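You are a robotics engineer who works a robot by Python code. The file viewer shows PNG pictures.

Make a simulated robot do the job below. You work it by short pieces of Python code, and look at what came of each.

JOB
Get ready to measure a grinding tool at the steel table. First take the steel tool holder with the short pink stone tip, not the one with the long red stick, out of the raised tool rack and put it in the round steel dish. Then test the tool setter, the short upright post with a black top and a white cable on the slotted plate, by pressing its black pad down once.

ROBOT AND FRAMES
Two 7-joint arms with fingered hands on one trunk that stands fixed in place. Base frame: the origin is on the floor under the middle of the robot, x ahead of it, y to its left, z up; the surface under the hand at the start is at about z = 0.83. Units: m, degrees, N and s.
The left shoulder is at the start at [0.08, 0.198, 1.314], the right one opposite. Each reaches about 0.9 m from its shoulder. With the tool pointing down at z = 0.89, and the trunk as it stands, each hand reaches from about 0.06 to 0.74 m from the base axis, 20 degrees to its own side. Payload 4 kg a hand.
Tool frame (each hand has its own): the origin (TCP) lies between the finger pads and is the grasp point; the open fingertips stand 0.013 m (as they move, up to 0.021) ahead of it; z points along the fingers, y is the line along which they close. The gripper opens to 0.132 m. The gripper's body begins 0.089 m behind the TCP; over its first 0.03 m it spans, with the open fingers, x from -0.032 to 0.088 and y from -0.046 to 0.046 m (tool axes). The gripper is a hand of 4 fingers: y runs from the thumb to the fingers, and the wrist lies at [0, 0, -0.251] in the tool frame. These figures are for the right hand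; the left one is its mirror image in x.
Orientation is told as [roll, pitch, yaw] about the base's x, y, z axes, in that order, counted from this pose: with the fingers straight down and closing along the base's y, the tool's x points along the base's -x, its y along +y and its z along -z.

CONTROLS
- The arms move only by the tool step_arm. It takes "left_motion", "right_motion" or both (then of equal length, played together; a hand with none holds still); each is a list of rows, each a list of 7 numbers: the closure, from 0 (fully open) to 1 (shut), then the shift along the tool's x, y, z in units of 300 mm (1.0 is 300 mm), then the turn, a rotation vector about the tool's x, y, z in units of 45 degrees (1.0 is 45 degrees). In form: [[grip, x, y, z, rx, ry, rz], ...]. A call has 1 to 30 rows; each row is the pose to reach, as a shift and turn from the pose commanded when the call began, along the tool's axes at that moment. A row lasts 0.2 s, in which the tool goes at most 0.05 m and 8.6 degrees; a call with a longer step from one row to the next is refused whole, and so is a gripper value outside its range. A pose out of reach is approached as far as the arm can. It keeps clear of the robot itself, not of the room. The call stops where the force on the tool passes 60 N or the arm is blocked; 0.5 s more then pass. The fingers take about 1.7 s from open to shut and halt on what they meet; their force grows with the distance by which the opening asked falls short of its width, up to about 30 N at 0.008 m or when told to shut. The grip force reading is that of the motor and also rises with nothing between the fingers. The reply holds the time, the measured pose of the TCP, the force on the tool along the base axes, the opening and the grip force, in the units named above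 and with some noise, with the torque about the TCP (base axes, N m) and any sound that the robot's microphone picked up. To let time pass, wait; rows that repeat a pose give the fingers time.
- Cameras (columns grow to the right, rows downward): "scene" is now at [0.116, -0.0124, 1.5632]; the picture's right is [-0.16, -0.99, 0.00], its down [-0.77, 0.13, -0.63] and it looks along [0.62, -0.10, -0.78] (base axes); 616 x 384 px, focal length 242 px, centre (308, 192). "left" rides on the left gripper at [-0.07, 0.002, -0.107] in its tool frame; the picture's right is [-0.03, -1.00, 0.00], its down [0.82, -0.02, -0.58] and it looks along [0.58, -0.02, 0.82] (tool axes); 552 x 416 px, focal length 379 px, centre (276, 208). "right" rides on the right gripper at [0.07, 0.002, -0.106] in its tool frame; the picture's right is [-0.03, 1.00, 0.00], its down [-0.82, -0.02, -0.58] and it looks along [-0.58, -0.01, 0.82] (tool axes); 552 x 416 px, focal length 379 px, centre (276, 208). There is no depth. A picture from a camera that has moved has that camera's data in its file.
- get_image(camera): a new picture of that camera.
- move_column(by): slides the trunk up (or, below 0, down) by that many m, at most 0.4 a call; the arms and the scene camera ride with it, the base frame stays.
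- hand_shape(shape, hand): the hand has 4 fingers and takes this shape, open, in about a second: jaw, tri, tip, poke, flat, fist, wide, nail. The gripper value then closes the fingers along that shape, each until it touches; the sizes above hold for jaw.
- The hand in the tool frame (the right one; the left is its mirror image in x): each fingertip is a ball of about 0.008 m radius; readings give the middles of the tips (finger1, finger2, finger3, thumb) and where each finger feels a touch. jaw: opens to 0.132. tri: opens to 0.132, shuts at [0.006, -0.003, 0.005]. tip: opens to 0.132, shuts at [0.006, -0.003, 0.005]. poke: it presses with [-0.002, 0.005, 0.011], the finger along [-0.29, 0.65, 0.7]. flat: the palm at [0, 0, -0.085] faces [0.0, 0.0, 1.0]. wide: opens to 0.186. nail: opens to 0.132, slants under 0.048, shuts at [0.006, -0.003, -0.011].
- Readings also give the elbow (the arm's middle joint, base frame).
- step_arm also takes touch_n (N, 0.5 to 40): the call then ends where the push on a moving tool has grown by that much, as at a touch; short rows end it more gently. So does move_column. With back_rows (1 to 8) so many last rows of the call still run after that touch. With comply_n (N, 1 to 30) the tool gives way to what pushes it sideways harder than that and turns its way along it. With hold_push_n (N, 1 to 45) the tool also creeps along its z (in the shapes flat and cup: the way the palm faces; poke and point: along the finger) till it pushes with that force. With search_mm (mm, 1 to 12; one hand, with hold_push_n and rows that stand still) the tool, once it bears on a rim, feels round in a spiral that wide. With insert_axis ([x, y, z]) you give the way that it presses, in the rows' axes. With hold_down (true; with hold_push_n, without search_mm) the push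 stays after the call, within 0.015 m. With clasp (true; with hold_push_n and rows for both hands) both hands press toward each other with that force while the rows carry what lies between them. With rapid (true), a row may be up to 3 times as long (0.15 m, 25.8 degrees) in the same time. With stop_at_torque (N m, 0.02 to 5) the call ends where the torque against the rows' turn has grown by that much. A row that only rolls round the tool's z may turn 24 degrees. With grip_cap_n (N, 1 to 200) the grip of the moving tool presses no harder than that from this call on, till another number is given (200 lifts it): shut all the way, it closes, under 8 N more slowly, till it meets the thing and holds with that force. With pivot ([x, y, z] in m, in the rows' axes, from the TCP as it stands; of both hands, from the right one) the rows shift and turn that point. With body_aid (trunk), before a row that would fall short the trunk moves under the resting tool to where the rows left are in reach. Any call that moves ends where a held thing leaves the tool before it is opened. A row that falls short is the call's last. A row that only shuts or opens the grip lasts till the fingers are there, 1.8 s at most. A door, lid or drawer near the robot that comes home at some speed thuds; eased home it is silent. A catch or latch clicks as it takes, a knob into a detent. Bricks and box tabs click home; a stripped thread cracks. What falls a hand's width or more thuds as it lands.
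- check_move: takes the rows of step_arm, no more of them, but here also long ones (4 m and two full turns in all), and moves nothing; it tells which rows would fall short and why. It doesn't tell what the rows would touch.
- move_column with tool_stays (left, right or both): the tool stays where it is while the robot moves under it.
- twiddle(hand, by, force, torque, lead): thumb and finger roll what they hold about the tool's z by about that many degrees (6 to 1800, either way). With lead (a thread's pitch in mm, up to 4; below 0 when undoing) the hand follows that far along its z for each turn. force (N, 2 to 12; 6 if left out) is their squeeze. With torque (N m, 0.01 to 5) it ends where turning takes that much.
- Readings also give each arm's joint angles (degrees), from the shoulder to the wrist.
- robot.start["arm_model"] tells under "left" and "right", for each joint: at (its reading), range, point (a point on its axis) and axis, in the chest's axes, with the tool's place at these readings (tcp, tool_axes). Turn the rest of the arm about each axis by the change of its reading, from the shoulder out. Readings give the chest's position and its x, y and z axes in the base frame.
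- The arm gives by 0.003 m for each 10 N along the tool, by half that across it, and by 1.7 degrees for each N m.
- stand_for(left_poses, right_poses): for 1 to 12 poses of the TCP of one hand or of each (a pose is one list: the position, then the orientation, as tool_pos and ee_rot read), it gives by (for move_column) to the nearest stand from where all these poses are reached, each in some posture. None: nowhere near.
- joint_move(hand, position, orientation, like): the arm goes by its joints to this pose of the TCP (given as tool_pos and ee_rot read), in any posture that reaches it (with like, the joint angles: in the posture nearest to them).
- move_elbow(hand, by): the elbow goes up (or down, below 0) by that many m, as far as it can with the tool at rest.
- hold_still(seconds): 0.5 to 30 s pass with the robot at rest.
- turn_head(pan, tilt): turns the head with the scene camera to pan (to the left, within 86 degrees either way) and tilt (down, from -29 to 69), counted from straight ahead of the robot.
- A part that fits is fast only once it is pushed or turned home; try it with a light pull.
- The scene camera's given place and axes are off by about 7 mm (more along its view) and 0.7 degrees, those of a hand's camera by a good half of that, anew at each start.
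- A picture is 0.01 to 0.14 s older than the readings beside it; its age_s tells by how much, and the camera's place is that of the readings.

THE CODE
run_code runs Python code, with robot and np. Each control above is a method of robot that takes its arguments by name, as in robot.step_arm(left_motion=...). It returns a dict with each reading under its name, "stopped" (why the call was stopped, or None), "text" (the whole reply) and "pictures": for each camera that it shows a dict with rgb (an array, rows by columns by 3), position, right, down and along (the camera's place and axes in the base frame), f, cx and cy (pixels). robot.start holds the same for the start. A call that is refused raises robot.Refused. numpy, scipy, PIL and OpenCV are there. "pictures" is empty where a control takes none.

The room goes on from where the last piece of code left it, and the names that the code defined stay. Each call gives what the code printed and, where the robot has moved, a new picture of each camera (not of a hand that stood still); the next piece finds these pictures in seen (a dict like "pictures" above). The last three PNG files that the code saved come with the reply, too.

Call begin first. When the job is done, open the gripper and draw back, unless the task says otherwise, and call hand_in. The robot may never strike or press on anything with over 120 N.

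Request:
begin()

```text
The code runs in /workdir/runs/start0.
time_s: 0.0
left_tool_pos: [0.5799, 0.2606, 1.1228]
left_ee_rot: [0.0, 0.1, 0.0]
left_wrist_force: [0.8, -0.5, -0.4]
left_torque: [-0.01, 0.02, -0.02]
left_gripper_width: 0.1321
left_grip_force: 0.0
left_shape: jaw
left_fingertips: [[-0.0178, 0.074, 0.0046], [0.0186, 0.0737, 0.0054], [0.0178, -0.0741, 0.0051], [-0.0172, -0.0742, 0.0055]]
left_joint angles: [7.2, 26.7, 88.6, 2.0, 109.1, 160.4, -168.1]
left_elbow: [0.2891, 0.2251, 1.2657]
right_tool_pos: [0.6633, -0.0483, 1.104]
right_ee_rot: [0.1, 0.0, 0.0]
right_wrist_force: [-0.7, -1.0, 0.4]
right_torque: [0.06, -0.03, -0.01]
right_gripper_width: 0.1318
right_grip_force: 0.2
right_shape: jaw
right_fingertips: [[0.0178, 0.074, 0.0047], [-0.018, 0.0739, 0.0053], [-0.0177, -0.0748, 0.0048], [0.0174, -0.0741, 0.0054]]
right_joint angles: [-14.4, 56.5, 30.3, 30.9, 107.9, 161.6, 32.3]
right_elbow: [0.3793, -0.1189, 1.2504]
trunk travel left (down, up): [-0.723, 0.117]
chest position: [0.0037, 0.0007, 1.3133]
chest axes: [[1.0, 0.0, -0.0036], [0.0, 1.0, -0.0007], [0.0036, 0.0007, 1.0]]
head pan, tilt: [-9.4, 50.6]
at 0 s; pictures: scene, right, left
```

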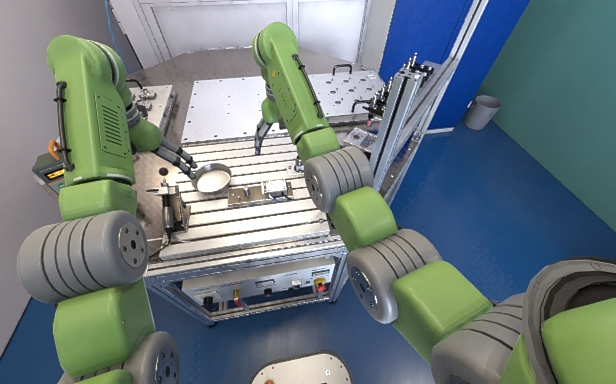

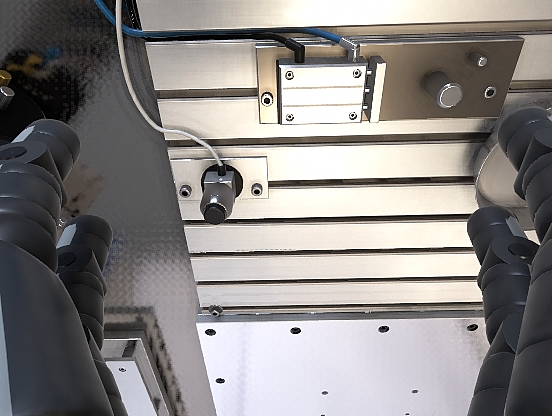

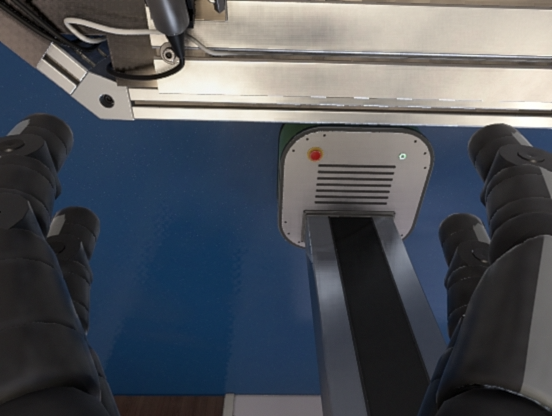

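```python
from PIL import Image
import json
print(robot.start.keys())
for k,v in robot.start.items():
    if k not in('pictures','text'): print(k,v)
P=robot.start['pictures']
for k,p in P.items():
    print(k,{a:b for a,b in p.items() if a!='rgb'})
def save(p,name,box=None,s=3):
    im=Image.fromarray(np.asarray(p['rgb']).astype(np.uint8))
    if box: im=im.crop(box)
    im=im.resize((int(im.width*s),int(im.height*s)),Image.LANCZOS); im.save(name)
save(P['scene'],'a.png',(300,20,480,200),6)
save(P['scene'],'b.png',(100,60,400,300),4)
```

```text
dict_keys(['stopped', 'text', 'time_s', 'left_tool_pos', 'left_ee_rot', 'left_wrist_force', 'left_torque', 'left_gripper_width', 'left_grip_force', 'left_shape', 'left_fingertips', 'left_joint angles', 'left_elbow', 'right_tool_pos', 'right_ee_rot', 'right_wrist_force', 'right_torque', 'right_gripper_width', 'right_grip_force', 'right_shape', 'right_fingertips', 'right_joint angles', 'right_elbow', 'trunk travel left (down, up)', 'chest position', 'chest axes', 'head pan, tilt', 'pictures', 'arm_model'])
stopped None
time_s 0.0
left_tool_pos [0.5799, 0.2606, 1.1228]
left_ee_rot [0.0, 0.1, 0.0]
left_wrist_force [0.8, -0.5, -0.4]
left_torque [-0.01, 0.02, -0.02]
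left_gripper_width 0.1321
left_grip_force 0.0
left_shape jaw
left_fingertips [[-0.0178, 0.074, 0.0046], [0.0186, 0.0737, 0.0054], [0.0178, -0.0741, 0.0051], [-0.0172, -0.0742, 0.0055]]
left_joint angles [7.2, 26.7, 88.6, 2.0, 109.1, 160.4, -168.1]
left_elbow [0.2891, 0.2251, 1.2657]
right_tool_pos [0.6633, -0.0483, 1.104]
right_ee_rot [0.1, 0.0, 0.0]
right_wrist_force [-0.7, -1.0, 0.4]
right_torque [0.06, -0.03, -0.01]
right_gripper_width 0.1318
right_grip_force 0.2
right_shape jaw
right_fingertips [[0.0178, 0.074, 0.0047], [-0.018, 0.0739, 0.0053], [-0.0177, -0.0748, 0.0048], [0.0174, -0.0741, 0.0054]]
right_joint angles [-14.4, 56.5, 30.3, 30.9, 107.9, 161.6, 32.3]
right_elbow [0.3793, -0.1189, 1.2504]
trunk travel left (down, up) [-0.723, 0.117]
chest position [0.0037, 0.0007, 1.3133]
chest axes [[1.0, 0.0, -0.0036], [0.0, 1.0, -0.0007], [0.0036, 0.0007, 1.0]]
head pan, tilt [-9.4, 50.6]
arm_model {'left': {'at': [7.16, 26.69, 88.64, 1.96, 109.07, 160.41, -168.11], 'range': [[-107.0, 107.0], [-66.0, 124.0], [-26.0, 95.0], [2.0, 147.0], [-164.0, 164.0], [-164.0, 164.0], [-172.0, 172.0]], 'point': [[0.075, 0.1966, 0.1006], [0.0753, 0.1967, 0.0005], [0.1507, 0.2062, -0.1492], [0.2856, 0.2231, -0.0443], [0.3881, 0.2359, -0.0312], [0.5707, 0.2589, 0.0646], [0.5711, 0.2589, -0.0054]], 'axis': [[-0.0036, -0.0007, 1.0], [0.1246, -0.9922, -0.0002], [0.1246, -0.9922, -0.0002], [0.1246, -0.9922, -0.0002], [-0.8801, -0.1104, -0.4617], [-0.8504, 0.1782, 0.4951], [-0.0061, -0.0006, 1.0]], 'slides': [False, False, False, False, False, False, False], 'tcp': [0.5722, 0.259, -0.1867], 'tool_axes': [[-1.0, 0.0001, -0.0061], [0.0001, 1.0, 0.0006], [0.0061, 0.0006, -1.0]]}, 'right': {'at': [-14.41, 56.49, 30.28, 30.9, 107.9, 161.63, 32.33], 'range': [[-107.0, 107.0], [-66.0, 124.0], [-26.0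, 95.0], [2.0, 147.0], [-164.0, 164.0], [-164.0, 164.0], [-172.0, 172.0]], 'point': [[0.075, -0.1985, 0.1003], [0.0753, -0.1984, 0.0003], [0.2113, -0.1635, -0.0919], [0.3755, -0.1213, -0.0648], [0.4755, -0.0956, -0.051], [0.6531, -0.05, 0.046], [0.6536, -0.0499, -0.024]], 'axis': [[0.0036, 0.0007, -1.0], [0.2488, -0.9686, 0.0002], [0.2488, -0.9686, 0.0002], [0.2488, -0.9686, 0.0002], [0.8562, 0.2201, 0.4675], [0.7352, 0.4635, -0.4947], [0.0067, 0.0013, -1.0]], 'slides': [False, False, False, False, False, False, False], 'tcp': [0.6548, -0.0497, -0.2054], 'tool_axes': [[-1.0, 0.0003, -0.0067], [0.0003, 1.0, 0.0013], [0.0067, 0.0013, -1.0]]}}
scene {'position': array([ 0.116 , -0.0124,  1.5632]), 'right': array([-0.1638, -0.9865,  0.0012]), 'down': array([-0.765 ,  0.1263, -0.6315]), 'along': array([ 0.6229, -0.1044, -0.7753]), 'f': 241.6, 'cx': 308.0, 'cy': 192.0, 'age_s': 0.038}
right {'position': array([ 0.5935, -0.0472,  1.2092]), 'right': array([ 2.660e-02,  9.997e-01, -4.000e-04]), 'down': array([ 0.8157, -0.0216,  0.5781]), 'along': array([ 0.5779, -0.0158, -0.8159]), 'f': 379.4, 'cx': 276.0, 'cy': 208.0, 'age_s': 0.017}
left {'position': array([0.6499, 0.2612, 1.2285]), 'right': array([ 2.510e-02, -9.997e-01,  4.000e-04]), 'down': array([-0.8149, -0.0202,  0.5793]), 'along': array([-0.5791, -0.0149, -0.8151]), 'f': 379.4, 'cx': 276.0, 'cy': 208.0, 'age_s': 0.03}
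at 0 s; pictures: a.png, b.png
```

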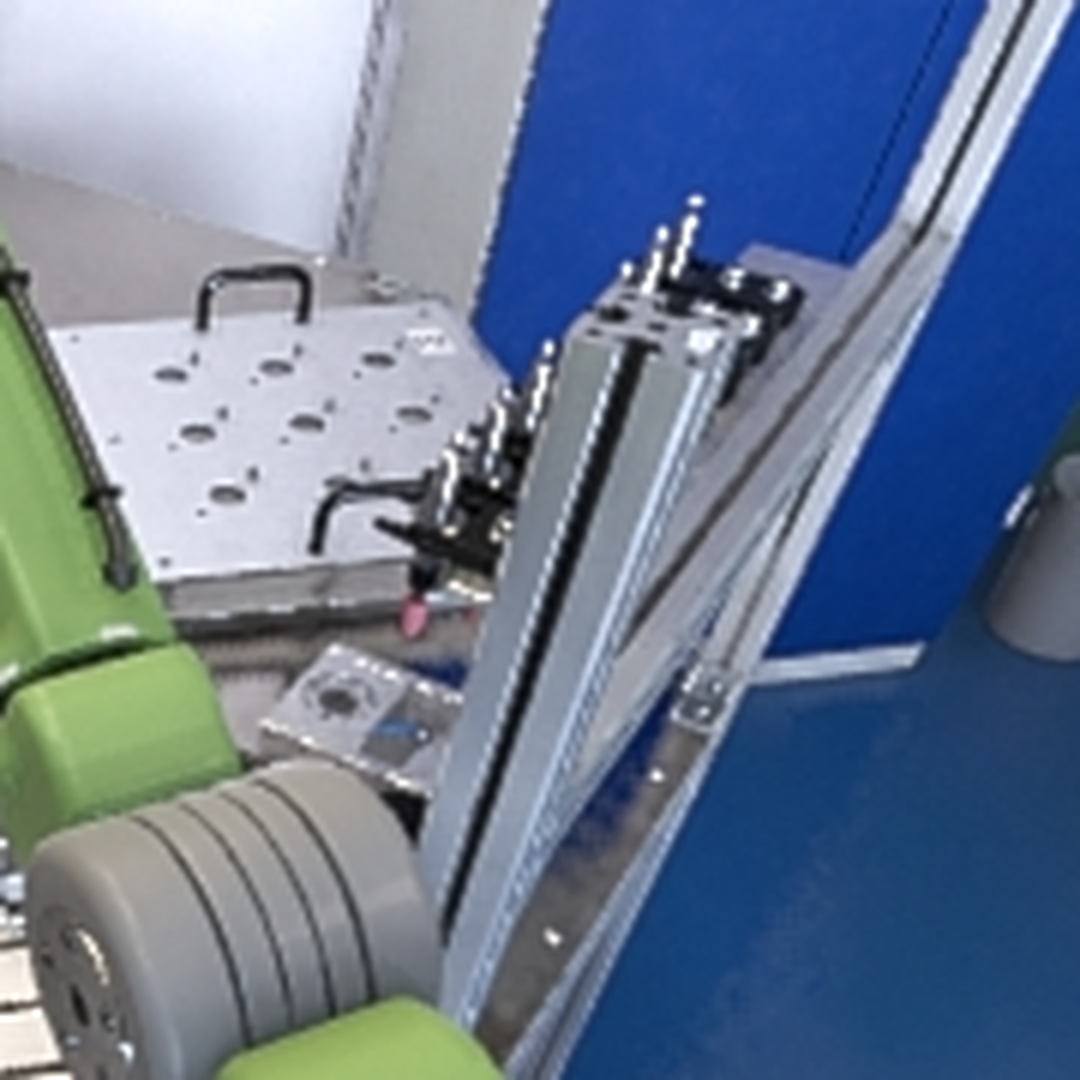

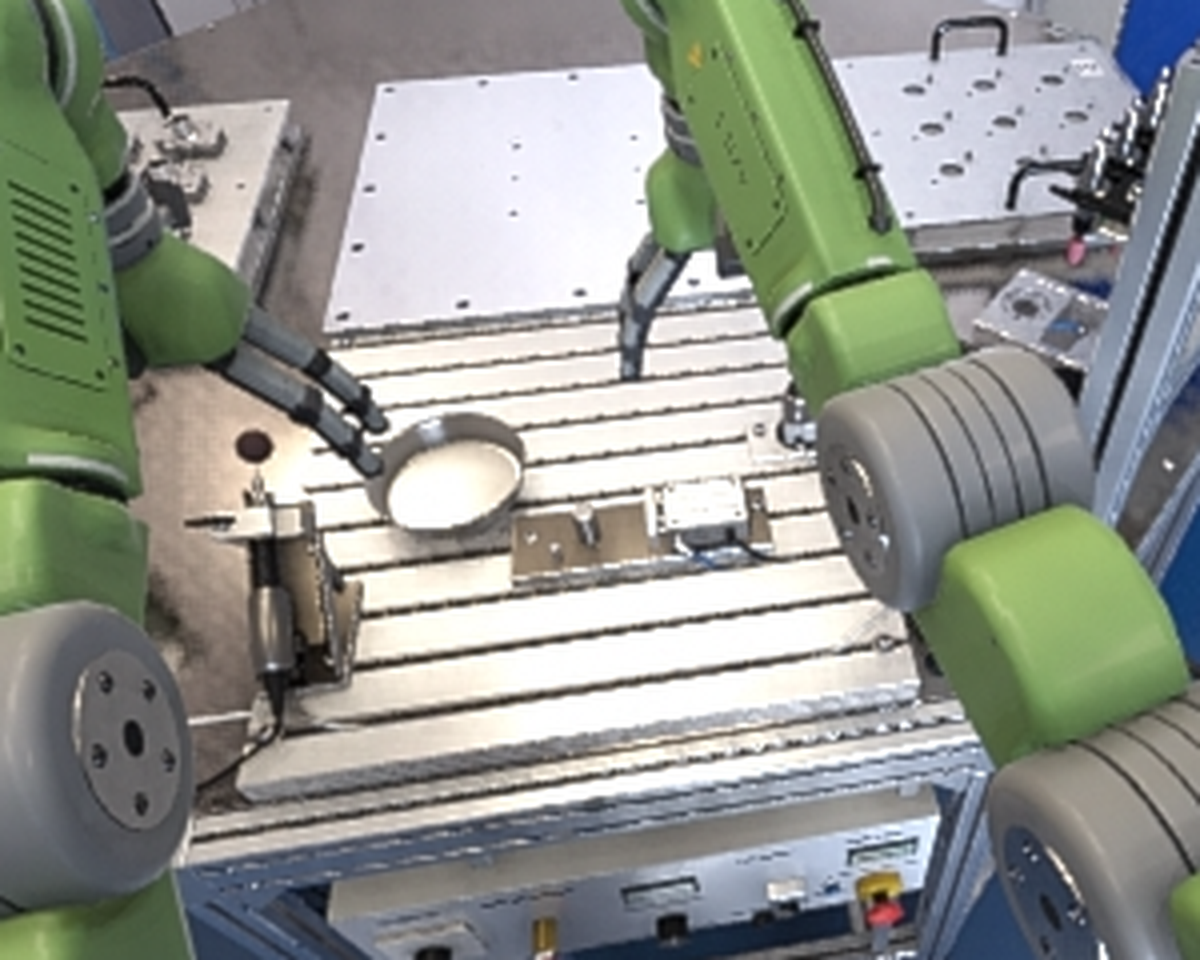

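```python
from scipy.spatial.transform import Rotation as Rot, Slerp
import cv2
R0=np.diag([-1.,1,-1])
def Rm(e): return Rot.from_euler('xyz',e,degrees=True).as_matrix()@R0
def eul(R): return Rot.from_matrix(R@R0.T).as_euler('xyz',degrees=True)
last=dict(robot.start)
cmd={h:[np.array(last[h+'_tool_pos']),Rm(last[h+'_ee_rot'])] for h in('left','right')}
grip={'left':0.,'right':0.}
def upd(r,show=True,h='right'):
    global last
    last=r
    if show:
        print('stopped',r['stopped'],{k.replace(h+'_',''):r[k] for k in r if k.startswith(h) and 'fingertips' not in k})
    return r
def pose(h='right'): return np.array(last[h+'_tool_pos']),Rm(last[h+'_ee_rot'])
def mkrows(h,p,R,g=None,step=0.03,astep=6,frm=None):
    p0,Ra=frm if frm is not None else pose(h)
    if g is None: g=grip[h]
    d=Ra.T@(np.array(p)-p0); rv=Rot.from_matrix(Ra.T@R).as_rotvec(degrees=True)
    n=int(max(1,np.ceil(np.linalg.norm(d)/step),np.ceil(np.linalg.norm(rv)/astep)))
    return [[g,*(d*i/n/0.3),*(rv*i/n/45)] for i in range(1,n+1)]
def go(p,e=None,h='right',g=None,step=0.03,astep=6,show=True,**kw):
    R=pose(h)[1] if e is None else (Rm(e) if np.ndim(e)==1 else e)
    if g is not None: grip[h]=g
    while True:
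        rows=mkrows(h,p,R,g,step,astep)
        r=upd(robot.step_arm(**{h+'_motion':[list(map(float,x)) for x in rows[:30]]},**kw),show,h)
        if len(rows)<=30 or r['stopped']: return r
def chk(p,e,h='right'):
    R=Rm(e) if np.ndim(e)==1 else e
    rows=mkrows(h,p,R,None,0.05,8)
    r=robot.check_move(**{h+'_motion':[list(map(float,x)) for x in rows[:30]]}); print(r['text'])
def ray(p,u,v):
    d=np.array(p['along'])+np.array(p['right'])*(u-p['cx'])/p['f']+np.array(p['down'])*(v-p['cy'])/p['f']
    return np.array(p['position']),d/np.linalg.norm(d)
def onz(p,u,v,z):
    o,d=ray(p,u,v); return o+d*(z-o[2])/d[2]
def proj(p,X):
    d=np.array(X)-p['position']; z=d@p['along']
    return np.array([p['cx']+p['f']*(d@p['right'])/z,p['cy']+p['f']*(d@p['down'])/z])
def tri(obs):
    A=np.zeros((3,3));b=np.zeros(3)
    for p,u,v in obs:
        o,d=ray(p,u,v);M=np.eye(3)-np.outer(d,d);A+=M;b+=M@o
    X=np.linalg.solve(A,b)
    return X,[np.round(proj(p,X)-[u,v],1) for p,u,v in obs]
np.set_printoptions(precision=4,suppress=True)
V={'s0':P['scene'],'r0':P['right']}
chk([0.64,-0.05,1.16],[0,0,-60])
r=go([0.64,-0.05,1.16],[0,0,-60])
print(r['text'])
```

```text
every row is in reach
right fingertips at the last pose, as now bent (base frame): [[0.692, 0.002, 1.155], [0.71, -0.029, 1.156], [0.582, -0.103, 1.155], [0.564, -0.072, 1.155]]
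stopped None {'tool_pos': [0.6378, -0.0513, 1.1607], 'ee_rot': [0.0, -0.1, -60.0], 'wrist_force': [-0.4, -0.2, 0.7], 'torque': [-0.02, -0.02, -0.02], 'gripper_width': 0.1318, 'grip_force': 0.1, 'shape': 'jaw', 'joint angles': [-14.8, 50.6, 51.6, 16.4, 104.3, 165.3, 89.3], 'elbow': [0.3572, -0.1258, 1.3011], "right joints allow a turn about the tool's z of": [80.0, -270.0]}
time_s: 3.4
left_tool_pos: [0.5796, 0.2606, 1.1229]
left_ee_rot: [-0.1, 0.1, 0.0]
left_wrist_force: [-0.1, -0.3, -0.2]
left_torque: [-0.02, 0.02, -0.01]
left_gripper_width: 0.1321
left_grip_force: 0.1
left_shape: jaw
left_fingertips: [[-0.0178, 0.074, 0.0046], [0.0186, 0.0737, 0.0054], [0.0178, -0.0741, 0.0051], [-0.0172, -0.0742, 0.0055]]
left_joint angles: [7.2, 22.6, 86.9, 7.1, 110.9, 158.4, -166.3]
left_elbow: [0.2888, 0.2239, 1.2675]
right_tool_pos: [0.6378, -0.0513, 1.1607]
right_ee_rot: [0.0, -0.1, -60.0]
right_wrist_force: [-0.4, -0.2, 0.7]
right_torque: [-0.02, -0.02, -0.02]
right_gripper_width: 0.1318
right_grip_force: 0.1
right_shape: jaw
right_fingertips: [[0.0178, 0.074, 0.0047], [-0.018, 0.0739, 0.0053], [-0.0177, -0.0748, 0.0048], [0.0174, -0.0741, 0.0054]]
right_joint angles: [-14.8, 50.6, 51.6, 16.4, 104.3, 165.3, 89.3]
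right_elbow: [0.3572, -0.1258, 1.3011]
right joints allow a turn about the tool's z of: [80.0, -270.0]
trunk travel left (down, up): [-0.723, 0.117]
chest position: [0.0037, -0.0002, 1.3375]
chest axes: [[1.0, 0.0, -0.0033], [0.0, 1.0, -0.0006], [0.0033, 0.0006, 1.0]]
head pan, tilt: [-9.4, 50.6]
at 3 s; pictures: scene, right
```

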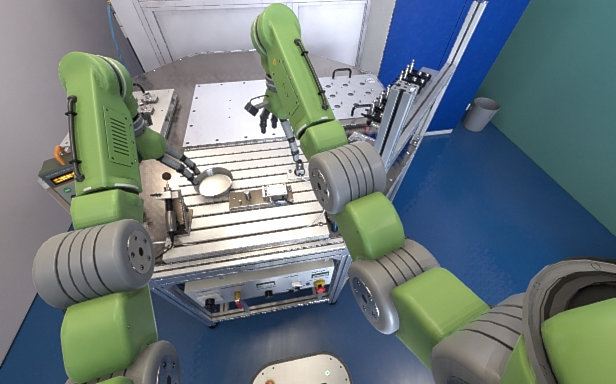

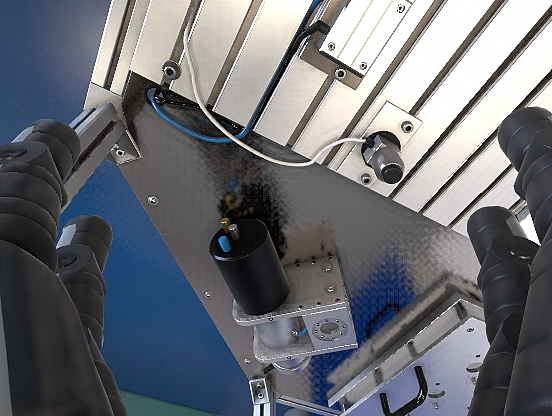

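```python
V['s1']=seen['scene'];V['r1']=seen['right']
print(tri([(V['r0'],214,214),(V['r1'],393,173)]))
chk([0.64,-0.08,1.16],[0,-40,-60])
r=go([0.64,-0.08,1.16],[0,-40,-60])
def saver(p,name,box=None,s=2,rot=True):
    im=Image.fromarray(np.asarray(p['rgb']).astype(np.uint8))
    if box: im=im.crop(box)
    im=im.resize((int(im.width*s),int(im.height*s)),Image.LANCZOS)
    if rot: im=im.rotate(180)
    im.save(name)
p=robot.get_image(camera='right')['pictures']['right'];V['r2']=p
saver(p,'a.png')
```

```text
(array([ 0.8303, -0.1202,  0.8848]), [array([-0.7,  0.8]), array([-0.2, -0.9])])
every row is in reach
right fingertips at the last pose, as now bent (base frame): [[0.698, -0.033, 1.144], [0.712, -0.057, 1.168], [0.584, -0.131, 1.168], [0.57, -0.107, 1.144]]
stopped None {'tool_pos': [0.6397, -0.0809, 1.1601], 'ee_rot': [0.0, -40.1, -59.9], 'wrist_force': [-0.7, -0.1, -0.1], 'torque': [0.01, 0.02, 0.0], 'gripper_width': 0.1318, 'grip_force': 0.1, 'shape': 'jaw', 'joint angles': [-28.4, 32.2, 58.2, 30.0, 78.0, 145.5, 100.1], 'elbow': [0.3055, -0.0754, 1.2346], "right joints allow a turn about the tool's z of": [90.0, -290.0]}
at 5 s; pictures: scene, right, a.png
```

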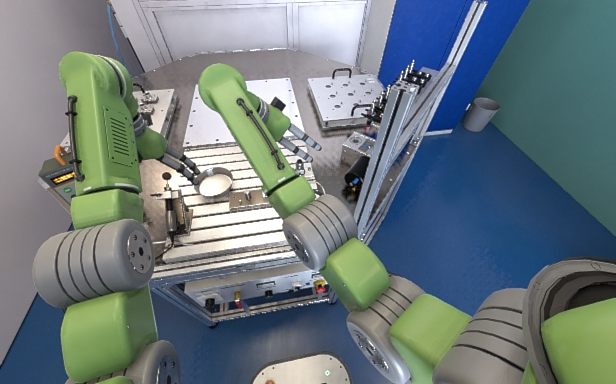

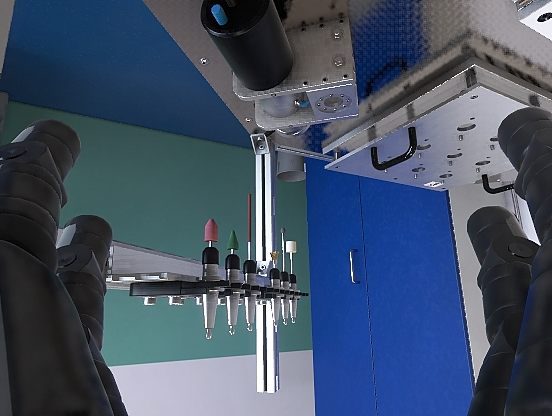

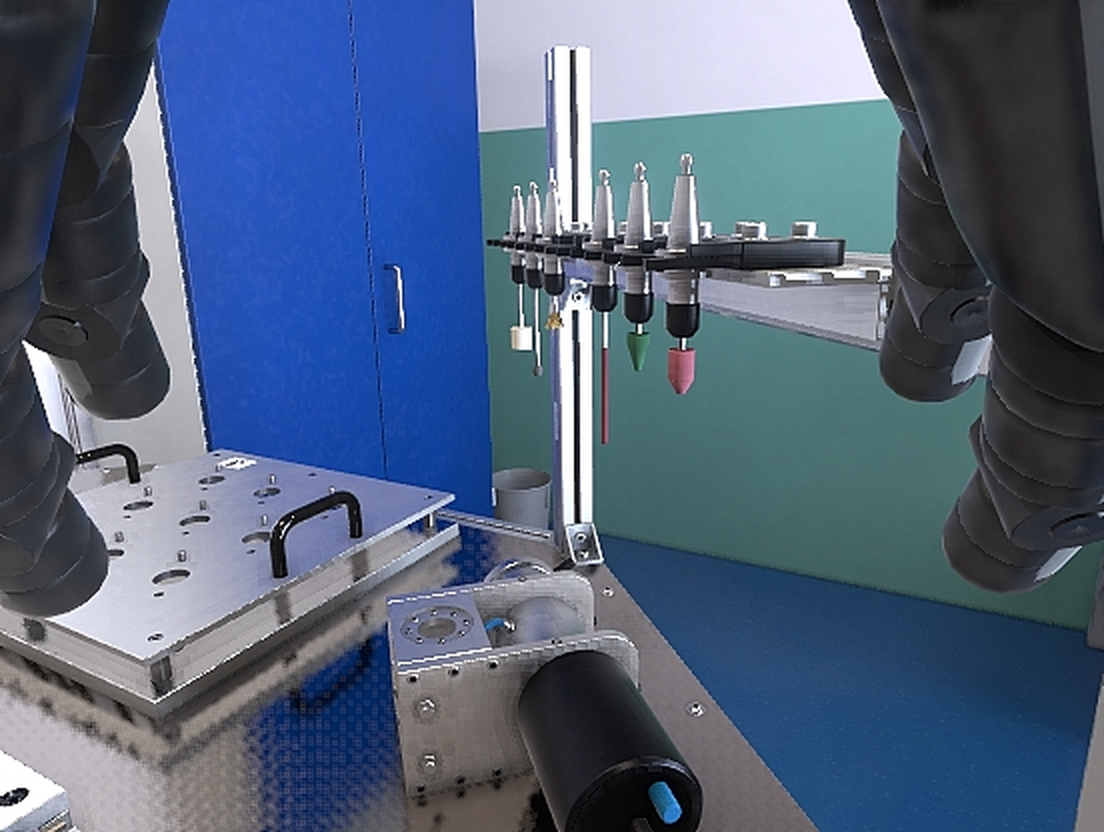

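```python
V['s2']=robot.get_image(camera='scene')['pictures']['scene']
saver(V['r2'],'a.png',(110,190,330,350),5)
saver(V['s2'],'b.png',(330,40,450,200),7,rot=False)
print(tri([(V['r2'],211,229),(V['s0'],369,123)]))
print({k:v for k,v in V['r2'].items() if k!='rgb'})
```

```text
(array([ 0.6941, -0.2948,  1.1303]), [array([1.7, 2.4]), array([0.1, 0.9])])
{'position': array([0.5801, 0.0259, 1.1972]), 'right': array([0.8743, 0.485 , 0.017 ]), 'down': array([ 0.1082, -0.2291,  0.9674]), 'along': array([ 0.4731, -0.844 , -0.2527]), 'f': 379.4, 'cx': 276.0, 'cy': 208.0, 'age_s': 0.022}
at 5 s; pictures: a.png, b.png
```

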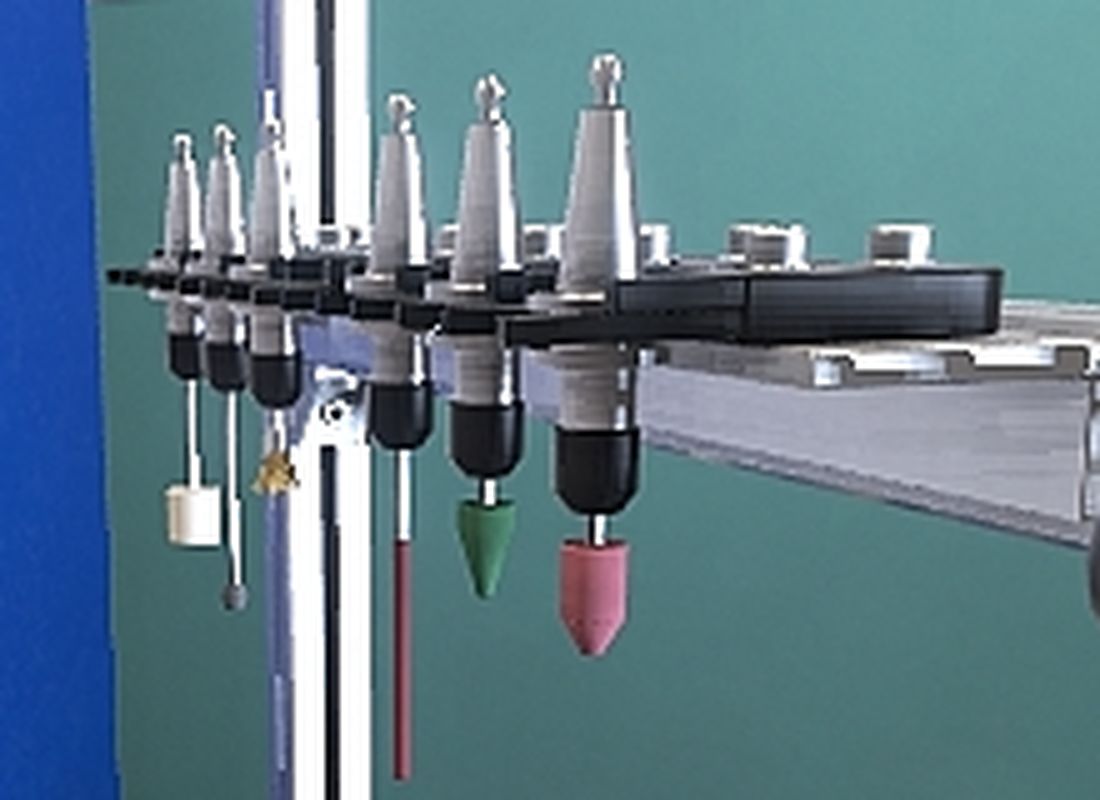

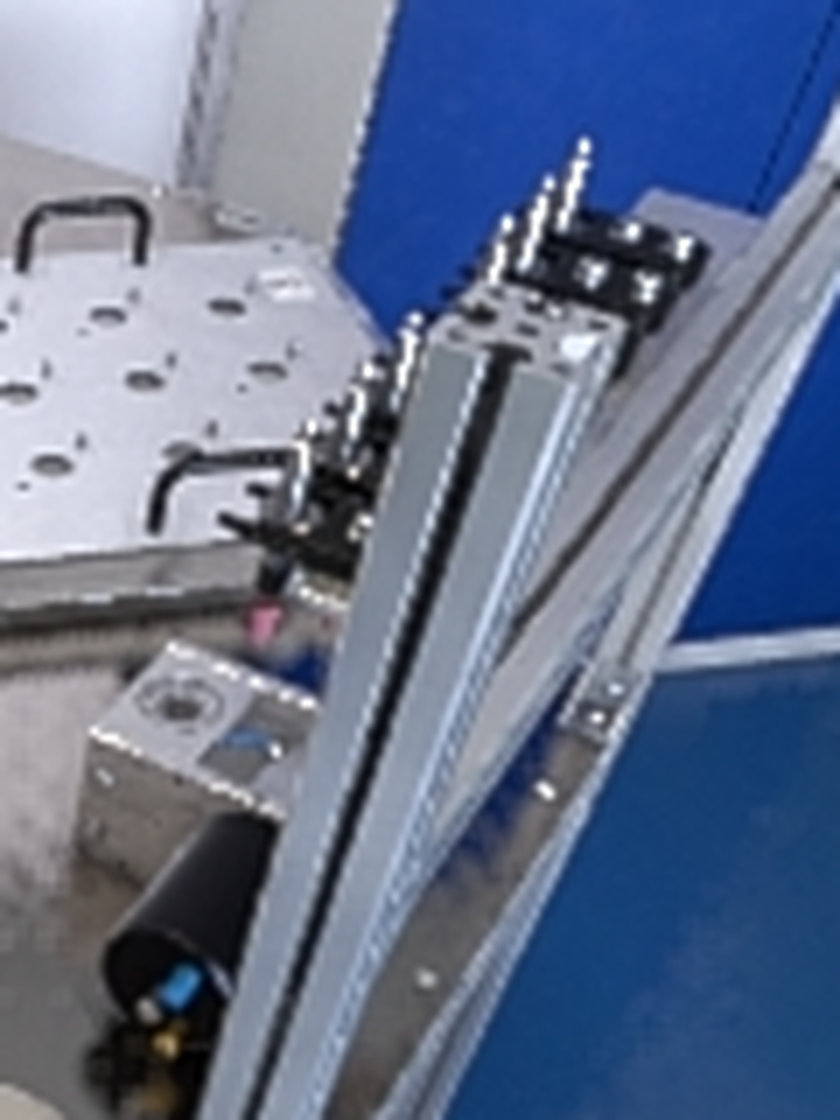

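```python
for z in (0.8,0.83): print('post base',onz(V['r1'],100,112,z),onz(V['s2'],362,232,z))
for z in (1.2,1.25,1.3,1.35): print('post top',onz(V['s2'],405,88,z))
print(tri([(V['s0'],409,75),(V['s2'],405,88)]))
chk([0.68,-0.10,1.27],[0,-25,-85])
```

```text
post base [ 0.4935 -0.2575  0.8   ] [ 0.5264 -0.2838  0.8   ]
post base [ 0.5006 -0.2403  0.83  ] [ 0.5107 -0.2734  0.83  ]
post top [ 0.7964 -0.4382  1.2   ]
post top [ 0.7081 -0.3829  1.25  ]
post top [ 0.6199 -0.3277  1.3   ]
post top [ 0.5317 -0.2725  1.35  ]
(array([ 0.4917, -0.2473,  1.3727]), [array([ 0.1, -0. ]), array([-0., -0.])])
every row is in reach
right fingertips at the last pose, as now bent (base frame): [[0.752, -0.079, 1.257], [0.755, -0.111, 1.273], [0.608, -0.124, 1.273], [0.605, -0.091, 1.258]]
at 5 s; pictures: scene
```

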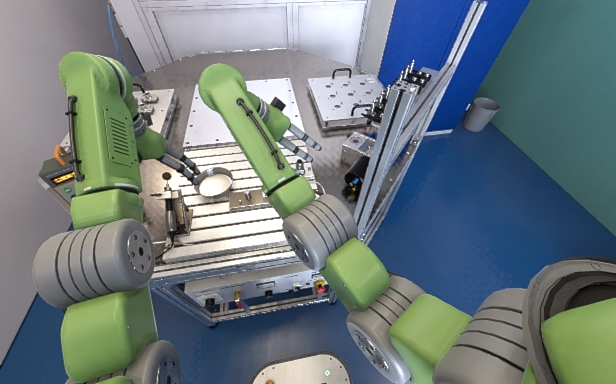

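```python
r=go([0.70,-0.13,1.26],[0,-30,-90])
p=robot.get_image(camera='right')['pictures']['right'];V['r3']=p
saver(p,'a.png')
print(proj(p,[0.694,-0.295,1.13]))
```

```text
stopped None {'tool_pos': [0.6941, -0.1217, 1.2475], 'ee_rot': [0.1, -31.3, -86.1], 'wrist_force': [-0.5, 0.0, 0.3], 'torque': [0.02, 0.03, -0.03], 'gripper_width': 0.1318, 'grip_force': 0.1, 'shape': 'jaw', 'joint angles': [-18.8, 97.7, -6.8, 18.3, 84.4, 150.7, 120.0], 'elbow': [0.3944, -0.0889, 1.3949], 'right hand out of reach, approached as far as the arm can': 'row 6 (row 6: the arm is stretched; short by 0.016 m and 4.0 degrees)', "right joints allow a turn about the tool's z of": [60.0, -300.0]}
[265.9665 158.6381]
at 7 s; pictures: scene, right, a.png
```

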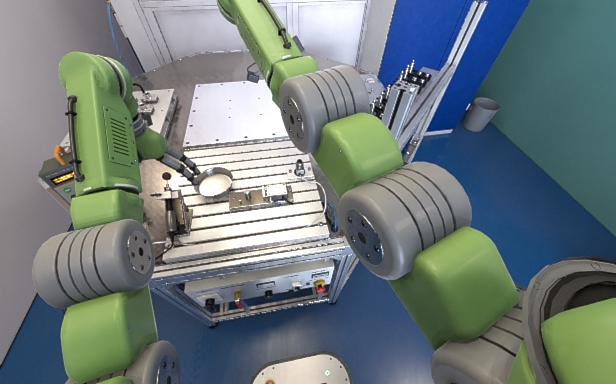

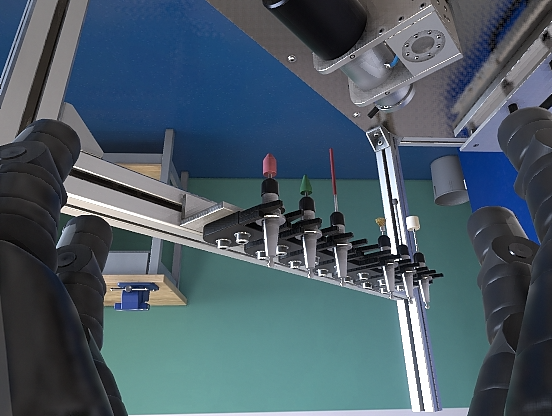

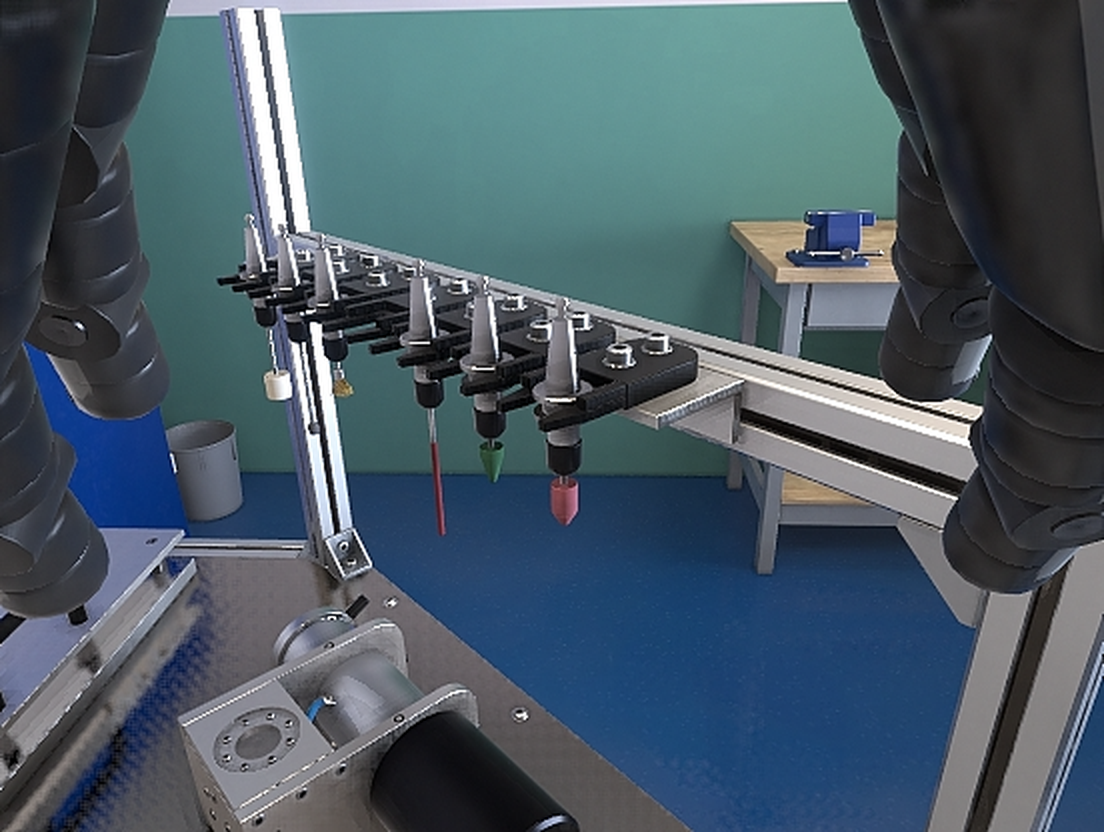

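```python
def crop(p,name,box,s,rot=True,grid=10):
    from PIL import ImageDraw
    im=Image.fromarray(np.asarray(p['rgb']).astype(np.uint8)).crop(box)
    im=im.resize((int(im.width*s),int(im.height*s)),Image.BICUBIC)
    if rot: im=im.rotate(180)
    d=ImageDraw.Draw(im);W,H=im.size
    for u in range((box[0]//grid+1)*grid,box[2],grid):
        x=(u+0.5-box[0])*s
        if rot:x=W-x
        d.line([x,0,x,8],fill='yellow');d.text((x-8,9),str(u),fill='yellow')
    for v in range((box[1]//grid+1)*grid,box[3],grid):
        y=(v+0.5-box[1])*s
        if rot:y=H-y
        d.line([0,y,8,y],fill='yellow');d.text((10,y-5),str(v),fill='yellow')
    im.save(name)
crop(V['r3'],'a.png',(195,140,375,290),7)
a=V['r2'];b=V['r3']
print('pink top',tri([(a,208.5,338.5),(b,270.5,267.5)]))
print('pink tip',tri([(a,211,218.5),(b,269.5,153)]))
print('green top',tri([(a,232,335),(b,309,278)]))
print('green tip',tri([(a,233,230),(b,305,174)]))
print('red top',tri([(a,250,331),(b,341.5,286)]))
print('red tip',tri([(a,249.5,194),(b,331,148)]))
print('white top',tri([(a,293.5,323),(b,427,308.5)]))
```

```text
pink top (array([ 0.698 , -0.3098,  1.223 ]), [array([-0.2,  0.2]), array([ 0.2, -0.1])])
pink tip (array([ 0.6977, -0.3104,  1.1147]), [array([0., 0.]), array([-0. ,  0.1])])
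green top (array([ 0.7338, -0.3432,  1.2236]), [array([-0.4,  0.4]), array([ 0.4, -0.3])])
green tip (array([ 0.7351, -0.3465,  1.1163]), [array([-0.2,  0.2]), array([ 0.2, -0.1])])
red top (array([ 0.771 , -0.3802,  1.223 ]), [array([-0.4,  0.4]), array([ 0.4, -0.3])])
red tip (array([ 0.7726, -0.3844,  1.0606]), [array([-0. ,  0.1]), array([ 0.1, -0. ])])
white top (array([ 0.9197, -0.5284,  1.223 ]), [array([-0.1,  0.1]), array([ 0.1, -0. ])])
at 7 s; pictures: a.png
```

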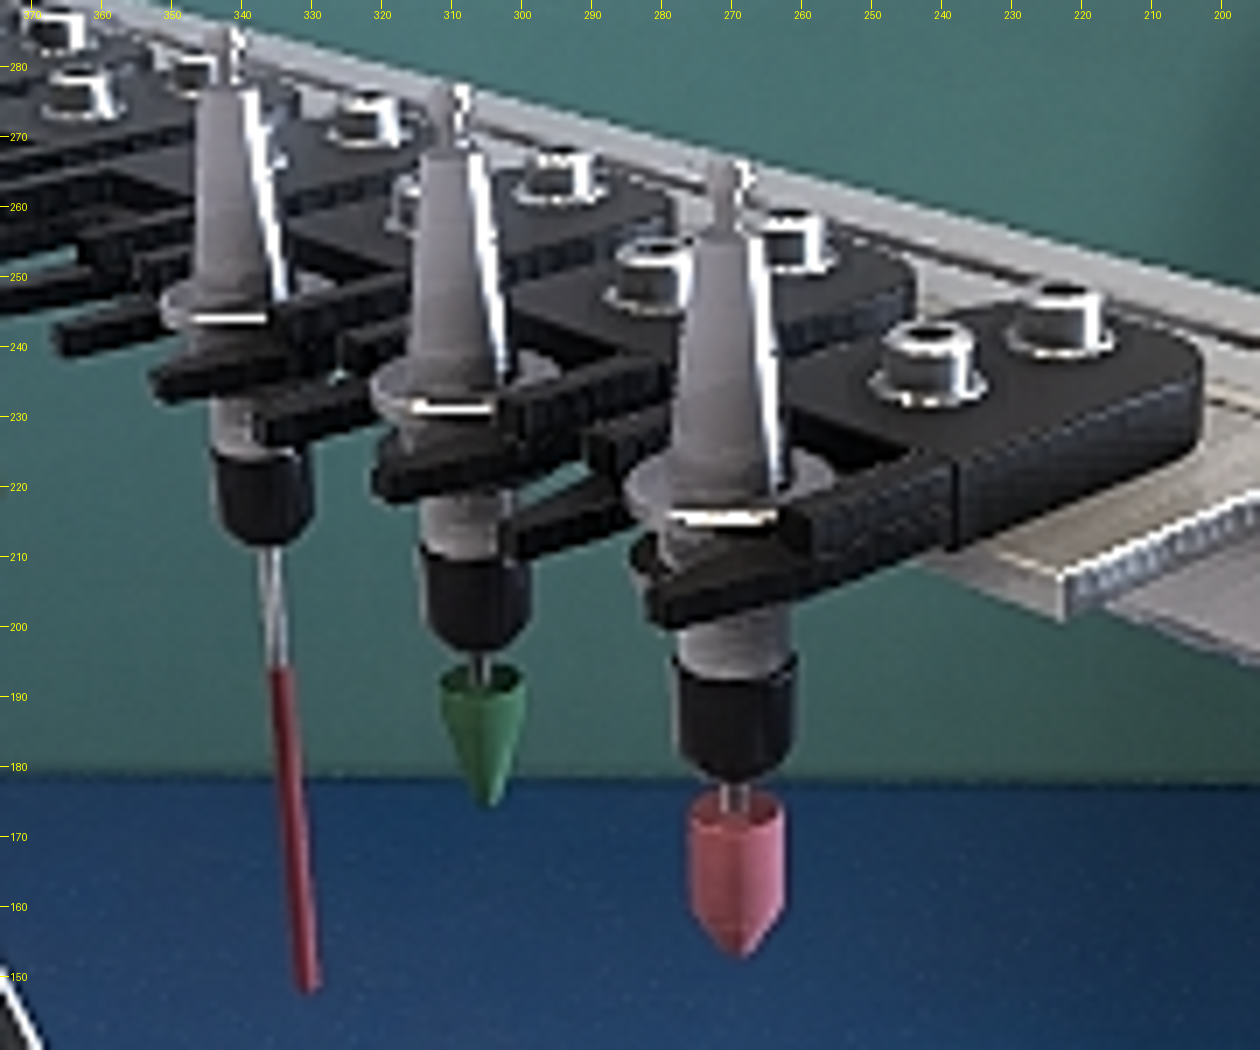

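```python
print('dish',onz(V['s0'],212,178,0.85),onz(V['s2'],213,181,0.85))
for e in ([0,-60,-45],[0,-70,-45]):
    for roll in (0,180):
        R=Rm(e)@Rot.from_euler('z',roll,degrees=True).as_matrix()
        print(e,roll,eul(R),robot.stand_for(left_poses=[[0.698,-0.31,1.2,*map(float,eul(R))]])['text'])
print(robot.stand_for(left_poses=[[0.79,0.26,0.85,0,-30,0]])['text'])
print(robot.stand_for(right_poses=[[0.79,0.26,0.85,0,-60,30]])['text'])
r=upd(robot.hand_shape(shape='tip',hand='left'),h='left');print(r['left_fingertips'])
for g in (0.5,0.7,0.85):
    r=upd(robot.step_arm(left_motion=[[g,0,0,0,0,0,0]]*2),False);print(g,r['left_gripper_width'],r['left_fingertips'])
grip['left']=0.85
```

```text
dish [0.8226 0.258  0.85  ] [0.8272 0.2616 0.85  ]
[0, -60, -45] 0 [  0. -60. -45.] by: 0.0
[0, -60, -45] 180 [  0.  60. 135.] by: 0.0
[0, -70, -45] 0 [  0. -70. -45.] by: 0.0
[0, -70, -45] 180 [  0.  70. 135.] by: 0.0
by: -0.2
by: None
stopped None {'tool_pos': [0.5799, 0.2608, 1.1226], 'ee_rot': [-0.1, 0.1, 0.0], 'wrist_force': [0.2, 1.1, -0.1], 'torque': [0.0, 0.03, 0.03], 'gripper_width': 0.1321, 'grip_force': 0.1, 'shape': 'tip', 'joint angles': [7.2, 22.6, 87.0, 7.1, 110.9, 158.4, -166.3], 'elbow': [0.2892, 0.2262, 1.2722]}
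[[-0.0178, 0.074, 0.0046], [0.0186, 0.0737, 0.0054], [0.0178, -0.0741, 0.0051], [-0.0172, -0.0742, 0.0055]]
0.5 0.0655 [[-0.0181, 0.0412, 0.0053], [0.0179, 0.0409, 0.0047], [0.0177, -0.0409, 0.0044], [-0.0184, -0.0414, 0.0051]]
0.7 0.0384 [[-0.0177, 0.0272, 0.0048], [0.0177, 0.0268, 0.0044], [0.0176, -0.0268, 0.0051], [-0.0179, -0.0265, 0.0048]]
0.85 0.0194 [[-0.0176, 0.0187, 0.005], [0.0179, 0.0179, 0.0051], [0.018, -0.0177, 0.0052], [-0.0178, -0.0179, 0.0047]]
at 13 s; pictures: scene, left
```

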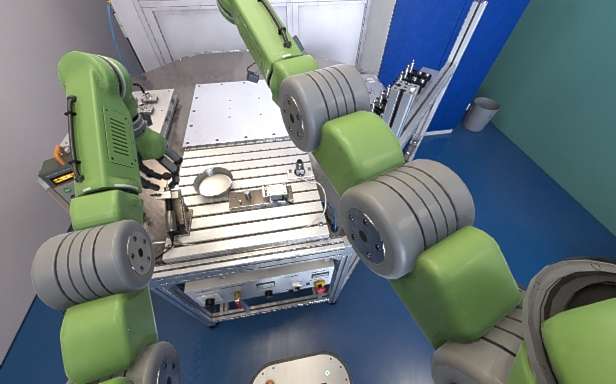

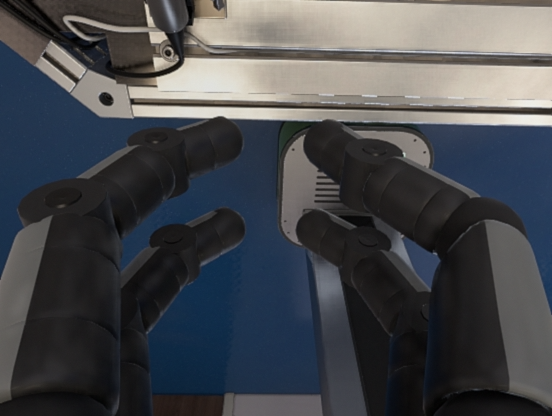

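```python
ims=[]
r=upd(robot.step_arm(left_motion=[[1,0,0,0,0,0,0]]*2),False);print('tip',r['left_gripper_width'],r['left_fingertips']);ims.append(r['pictures']['left']['rgb'])
for sh in ('tri','nail','poke'):
    r=upd(robot.hand_shape(shape=sh,hand='left'),False);print(sh,r['left_gripper_width'],r['left_fingertips'])
    for g in ((0.7,1.0) if sh!='poke' else (0,)):
        r=upd(robot.step_arm(left_motion=[[g,0,0,0,0,0,0]]*2),False);print(' ',g,r['left_gripper_width'],r['left_fingertips'])
    ims.append(r['pictures']['left']['rgb'])
Image.fromarray(np.vstack([np.hstack(ims[:2]),np.hstack(ims[2:])]).astype(np.uint8)).save('a.png')
r=upd(robot.hand_shape(shape='jaw',hand='left'),False);grip['left']=0
```

```text
tip 0.0002 [[-0.0182, 0.004, 0.0037], [0.0177, 0.005, 0.0044], [0.018, -0.0059, 0.0053], [-0.0174, -0.0055, 0.0039]]
Traceback (most recent call last):
  File "code9", line 3, in <module>
    r=upd(robot.step_arm(left_motion=[[1,0,0,0,0,0,0]]*2),False);print('tip',r['left_gripper_width'],r['left_fingertips']);ims.append(r['pictures']['left']['rgb'])
                                                                                                                                      ~~~~~~~~~~~~~^^^^^^^^
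KeyError: 'left'
at 14 s; pictures: scene, left
```

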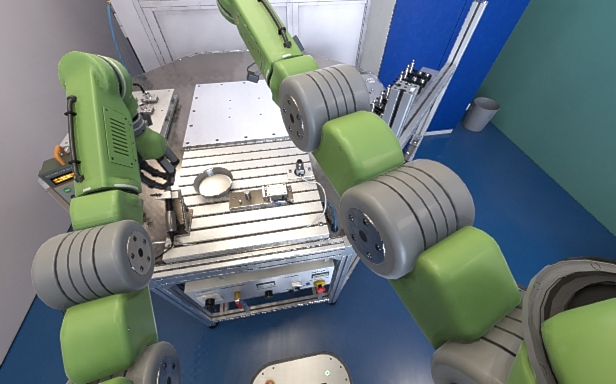

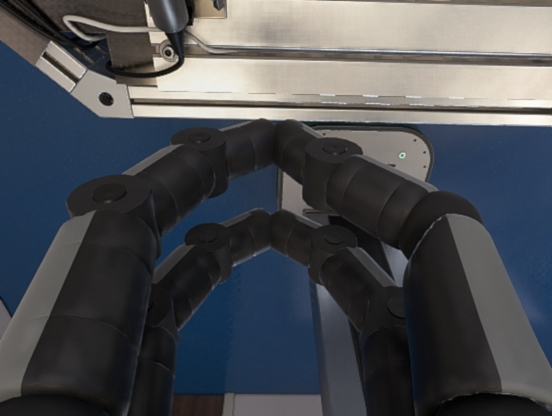

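```python
def img(c='left'): return robot.get_image(camera=c)['pictures'][c]
ims=[img()['rgb']]
for sh in ('tri','nail','poke'):
    r=upd(robot.hand_shape(shape=sh,hand='left'),False);print(sh,r['left_gripper_width'],r['left_fingertips'])
    for g in ((0.7,0.9) if sh!='poke' else (0,)):
        r=upd(robot.step_arm(left_motion=[[g,0,0,0,0,0,0]]*2),False);print(' ',g,r['left_gripper_width'],r['left_fingertips'])
    ims.append(img()['rgb'])
Image.fromarray(np.vstack([np.hstack(ims[:2]),np.hstack(ims[2:])]).astype(np.uint8)).save('a.png')
r=upd(robot.hand_shape(shape='jaw',hand='left'),False);grip['left']=0
```

```text
tri 0.1225 [[-0.019, 0.0685, 0.0067], [0.0177, 0.0694, 0.0064], [0.0184, -0.0696, 0.0075], [-0.0175, -0.0697, 0.0072]]
  0.7 0.039 [[-0.018, 0.0275, 0.0044], [0.0179, 0.026, 0.0048], [0.018, -0.0262, 0.0047], [-0.018, -0.0267, 0.0048]]
  0.9 0.0133 [[-0.0185, 0.014, 0.0049], [0.0173, 0.0133, 0.0051], [0.0183, -0.0127, 0.0052], [-0.0182, -0.0142, 0.0047]]
nail 0.1268 [[-0.0182, 0.0729, 0.0059], [0.0181, 0.0729, 0.0062], [0.018, -0.0725, 0.0065], [-0.0187, -0.0745, 0.006]]
  0.7 0.0378 [[-0.0187, 0.0266, -0.0112], [0.0176, 0.0284, -0.0114], [0.0182, -0.028, -0.0108], [-0.018, -0.0281, -0.0105]]
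  0.9 0.0118 [[-0.0181, 0.0139, -0.0116], [0.0175, 0.0131, -0.0107], [0.0191, -0.0138, -0.0107], [-0.018, -0.0153, -0.0115]]
poke 0.0001 [[-0.0182, 0.0088, -0.0305], [0.0178, 0.0089, -0.0292], [0.0185, -0.0089, -0.03], [-0.0012, 0.0021, 0.005]]
  0 0.0001 [[-0.0182, 0.0105, -0.0328], [0.018, 0.0115, -0.0327], [0.0181, -0.0103, -0.033], [0.0002, 0.0004, 0.0043]]
at 27 s; pictures: scene, left, a.png
```

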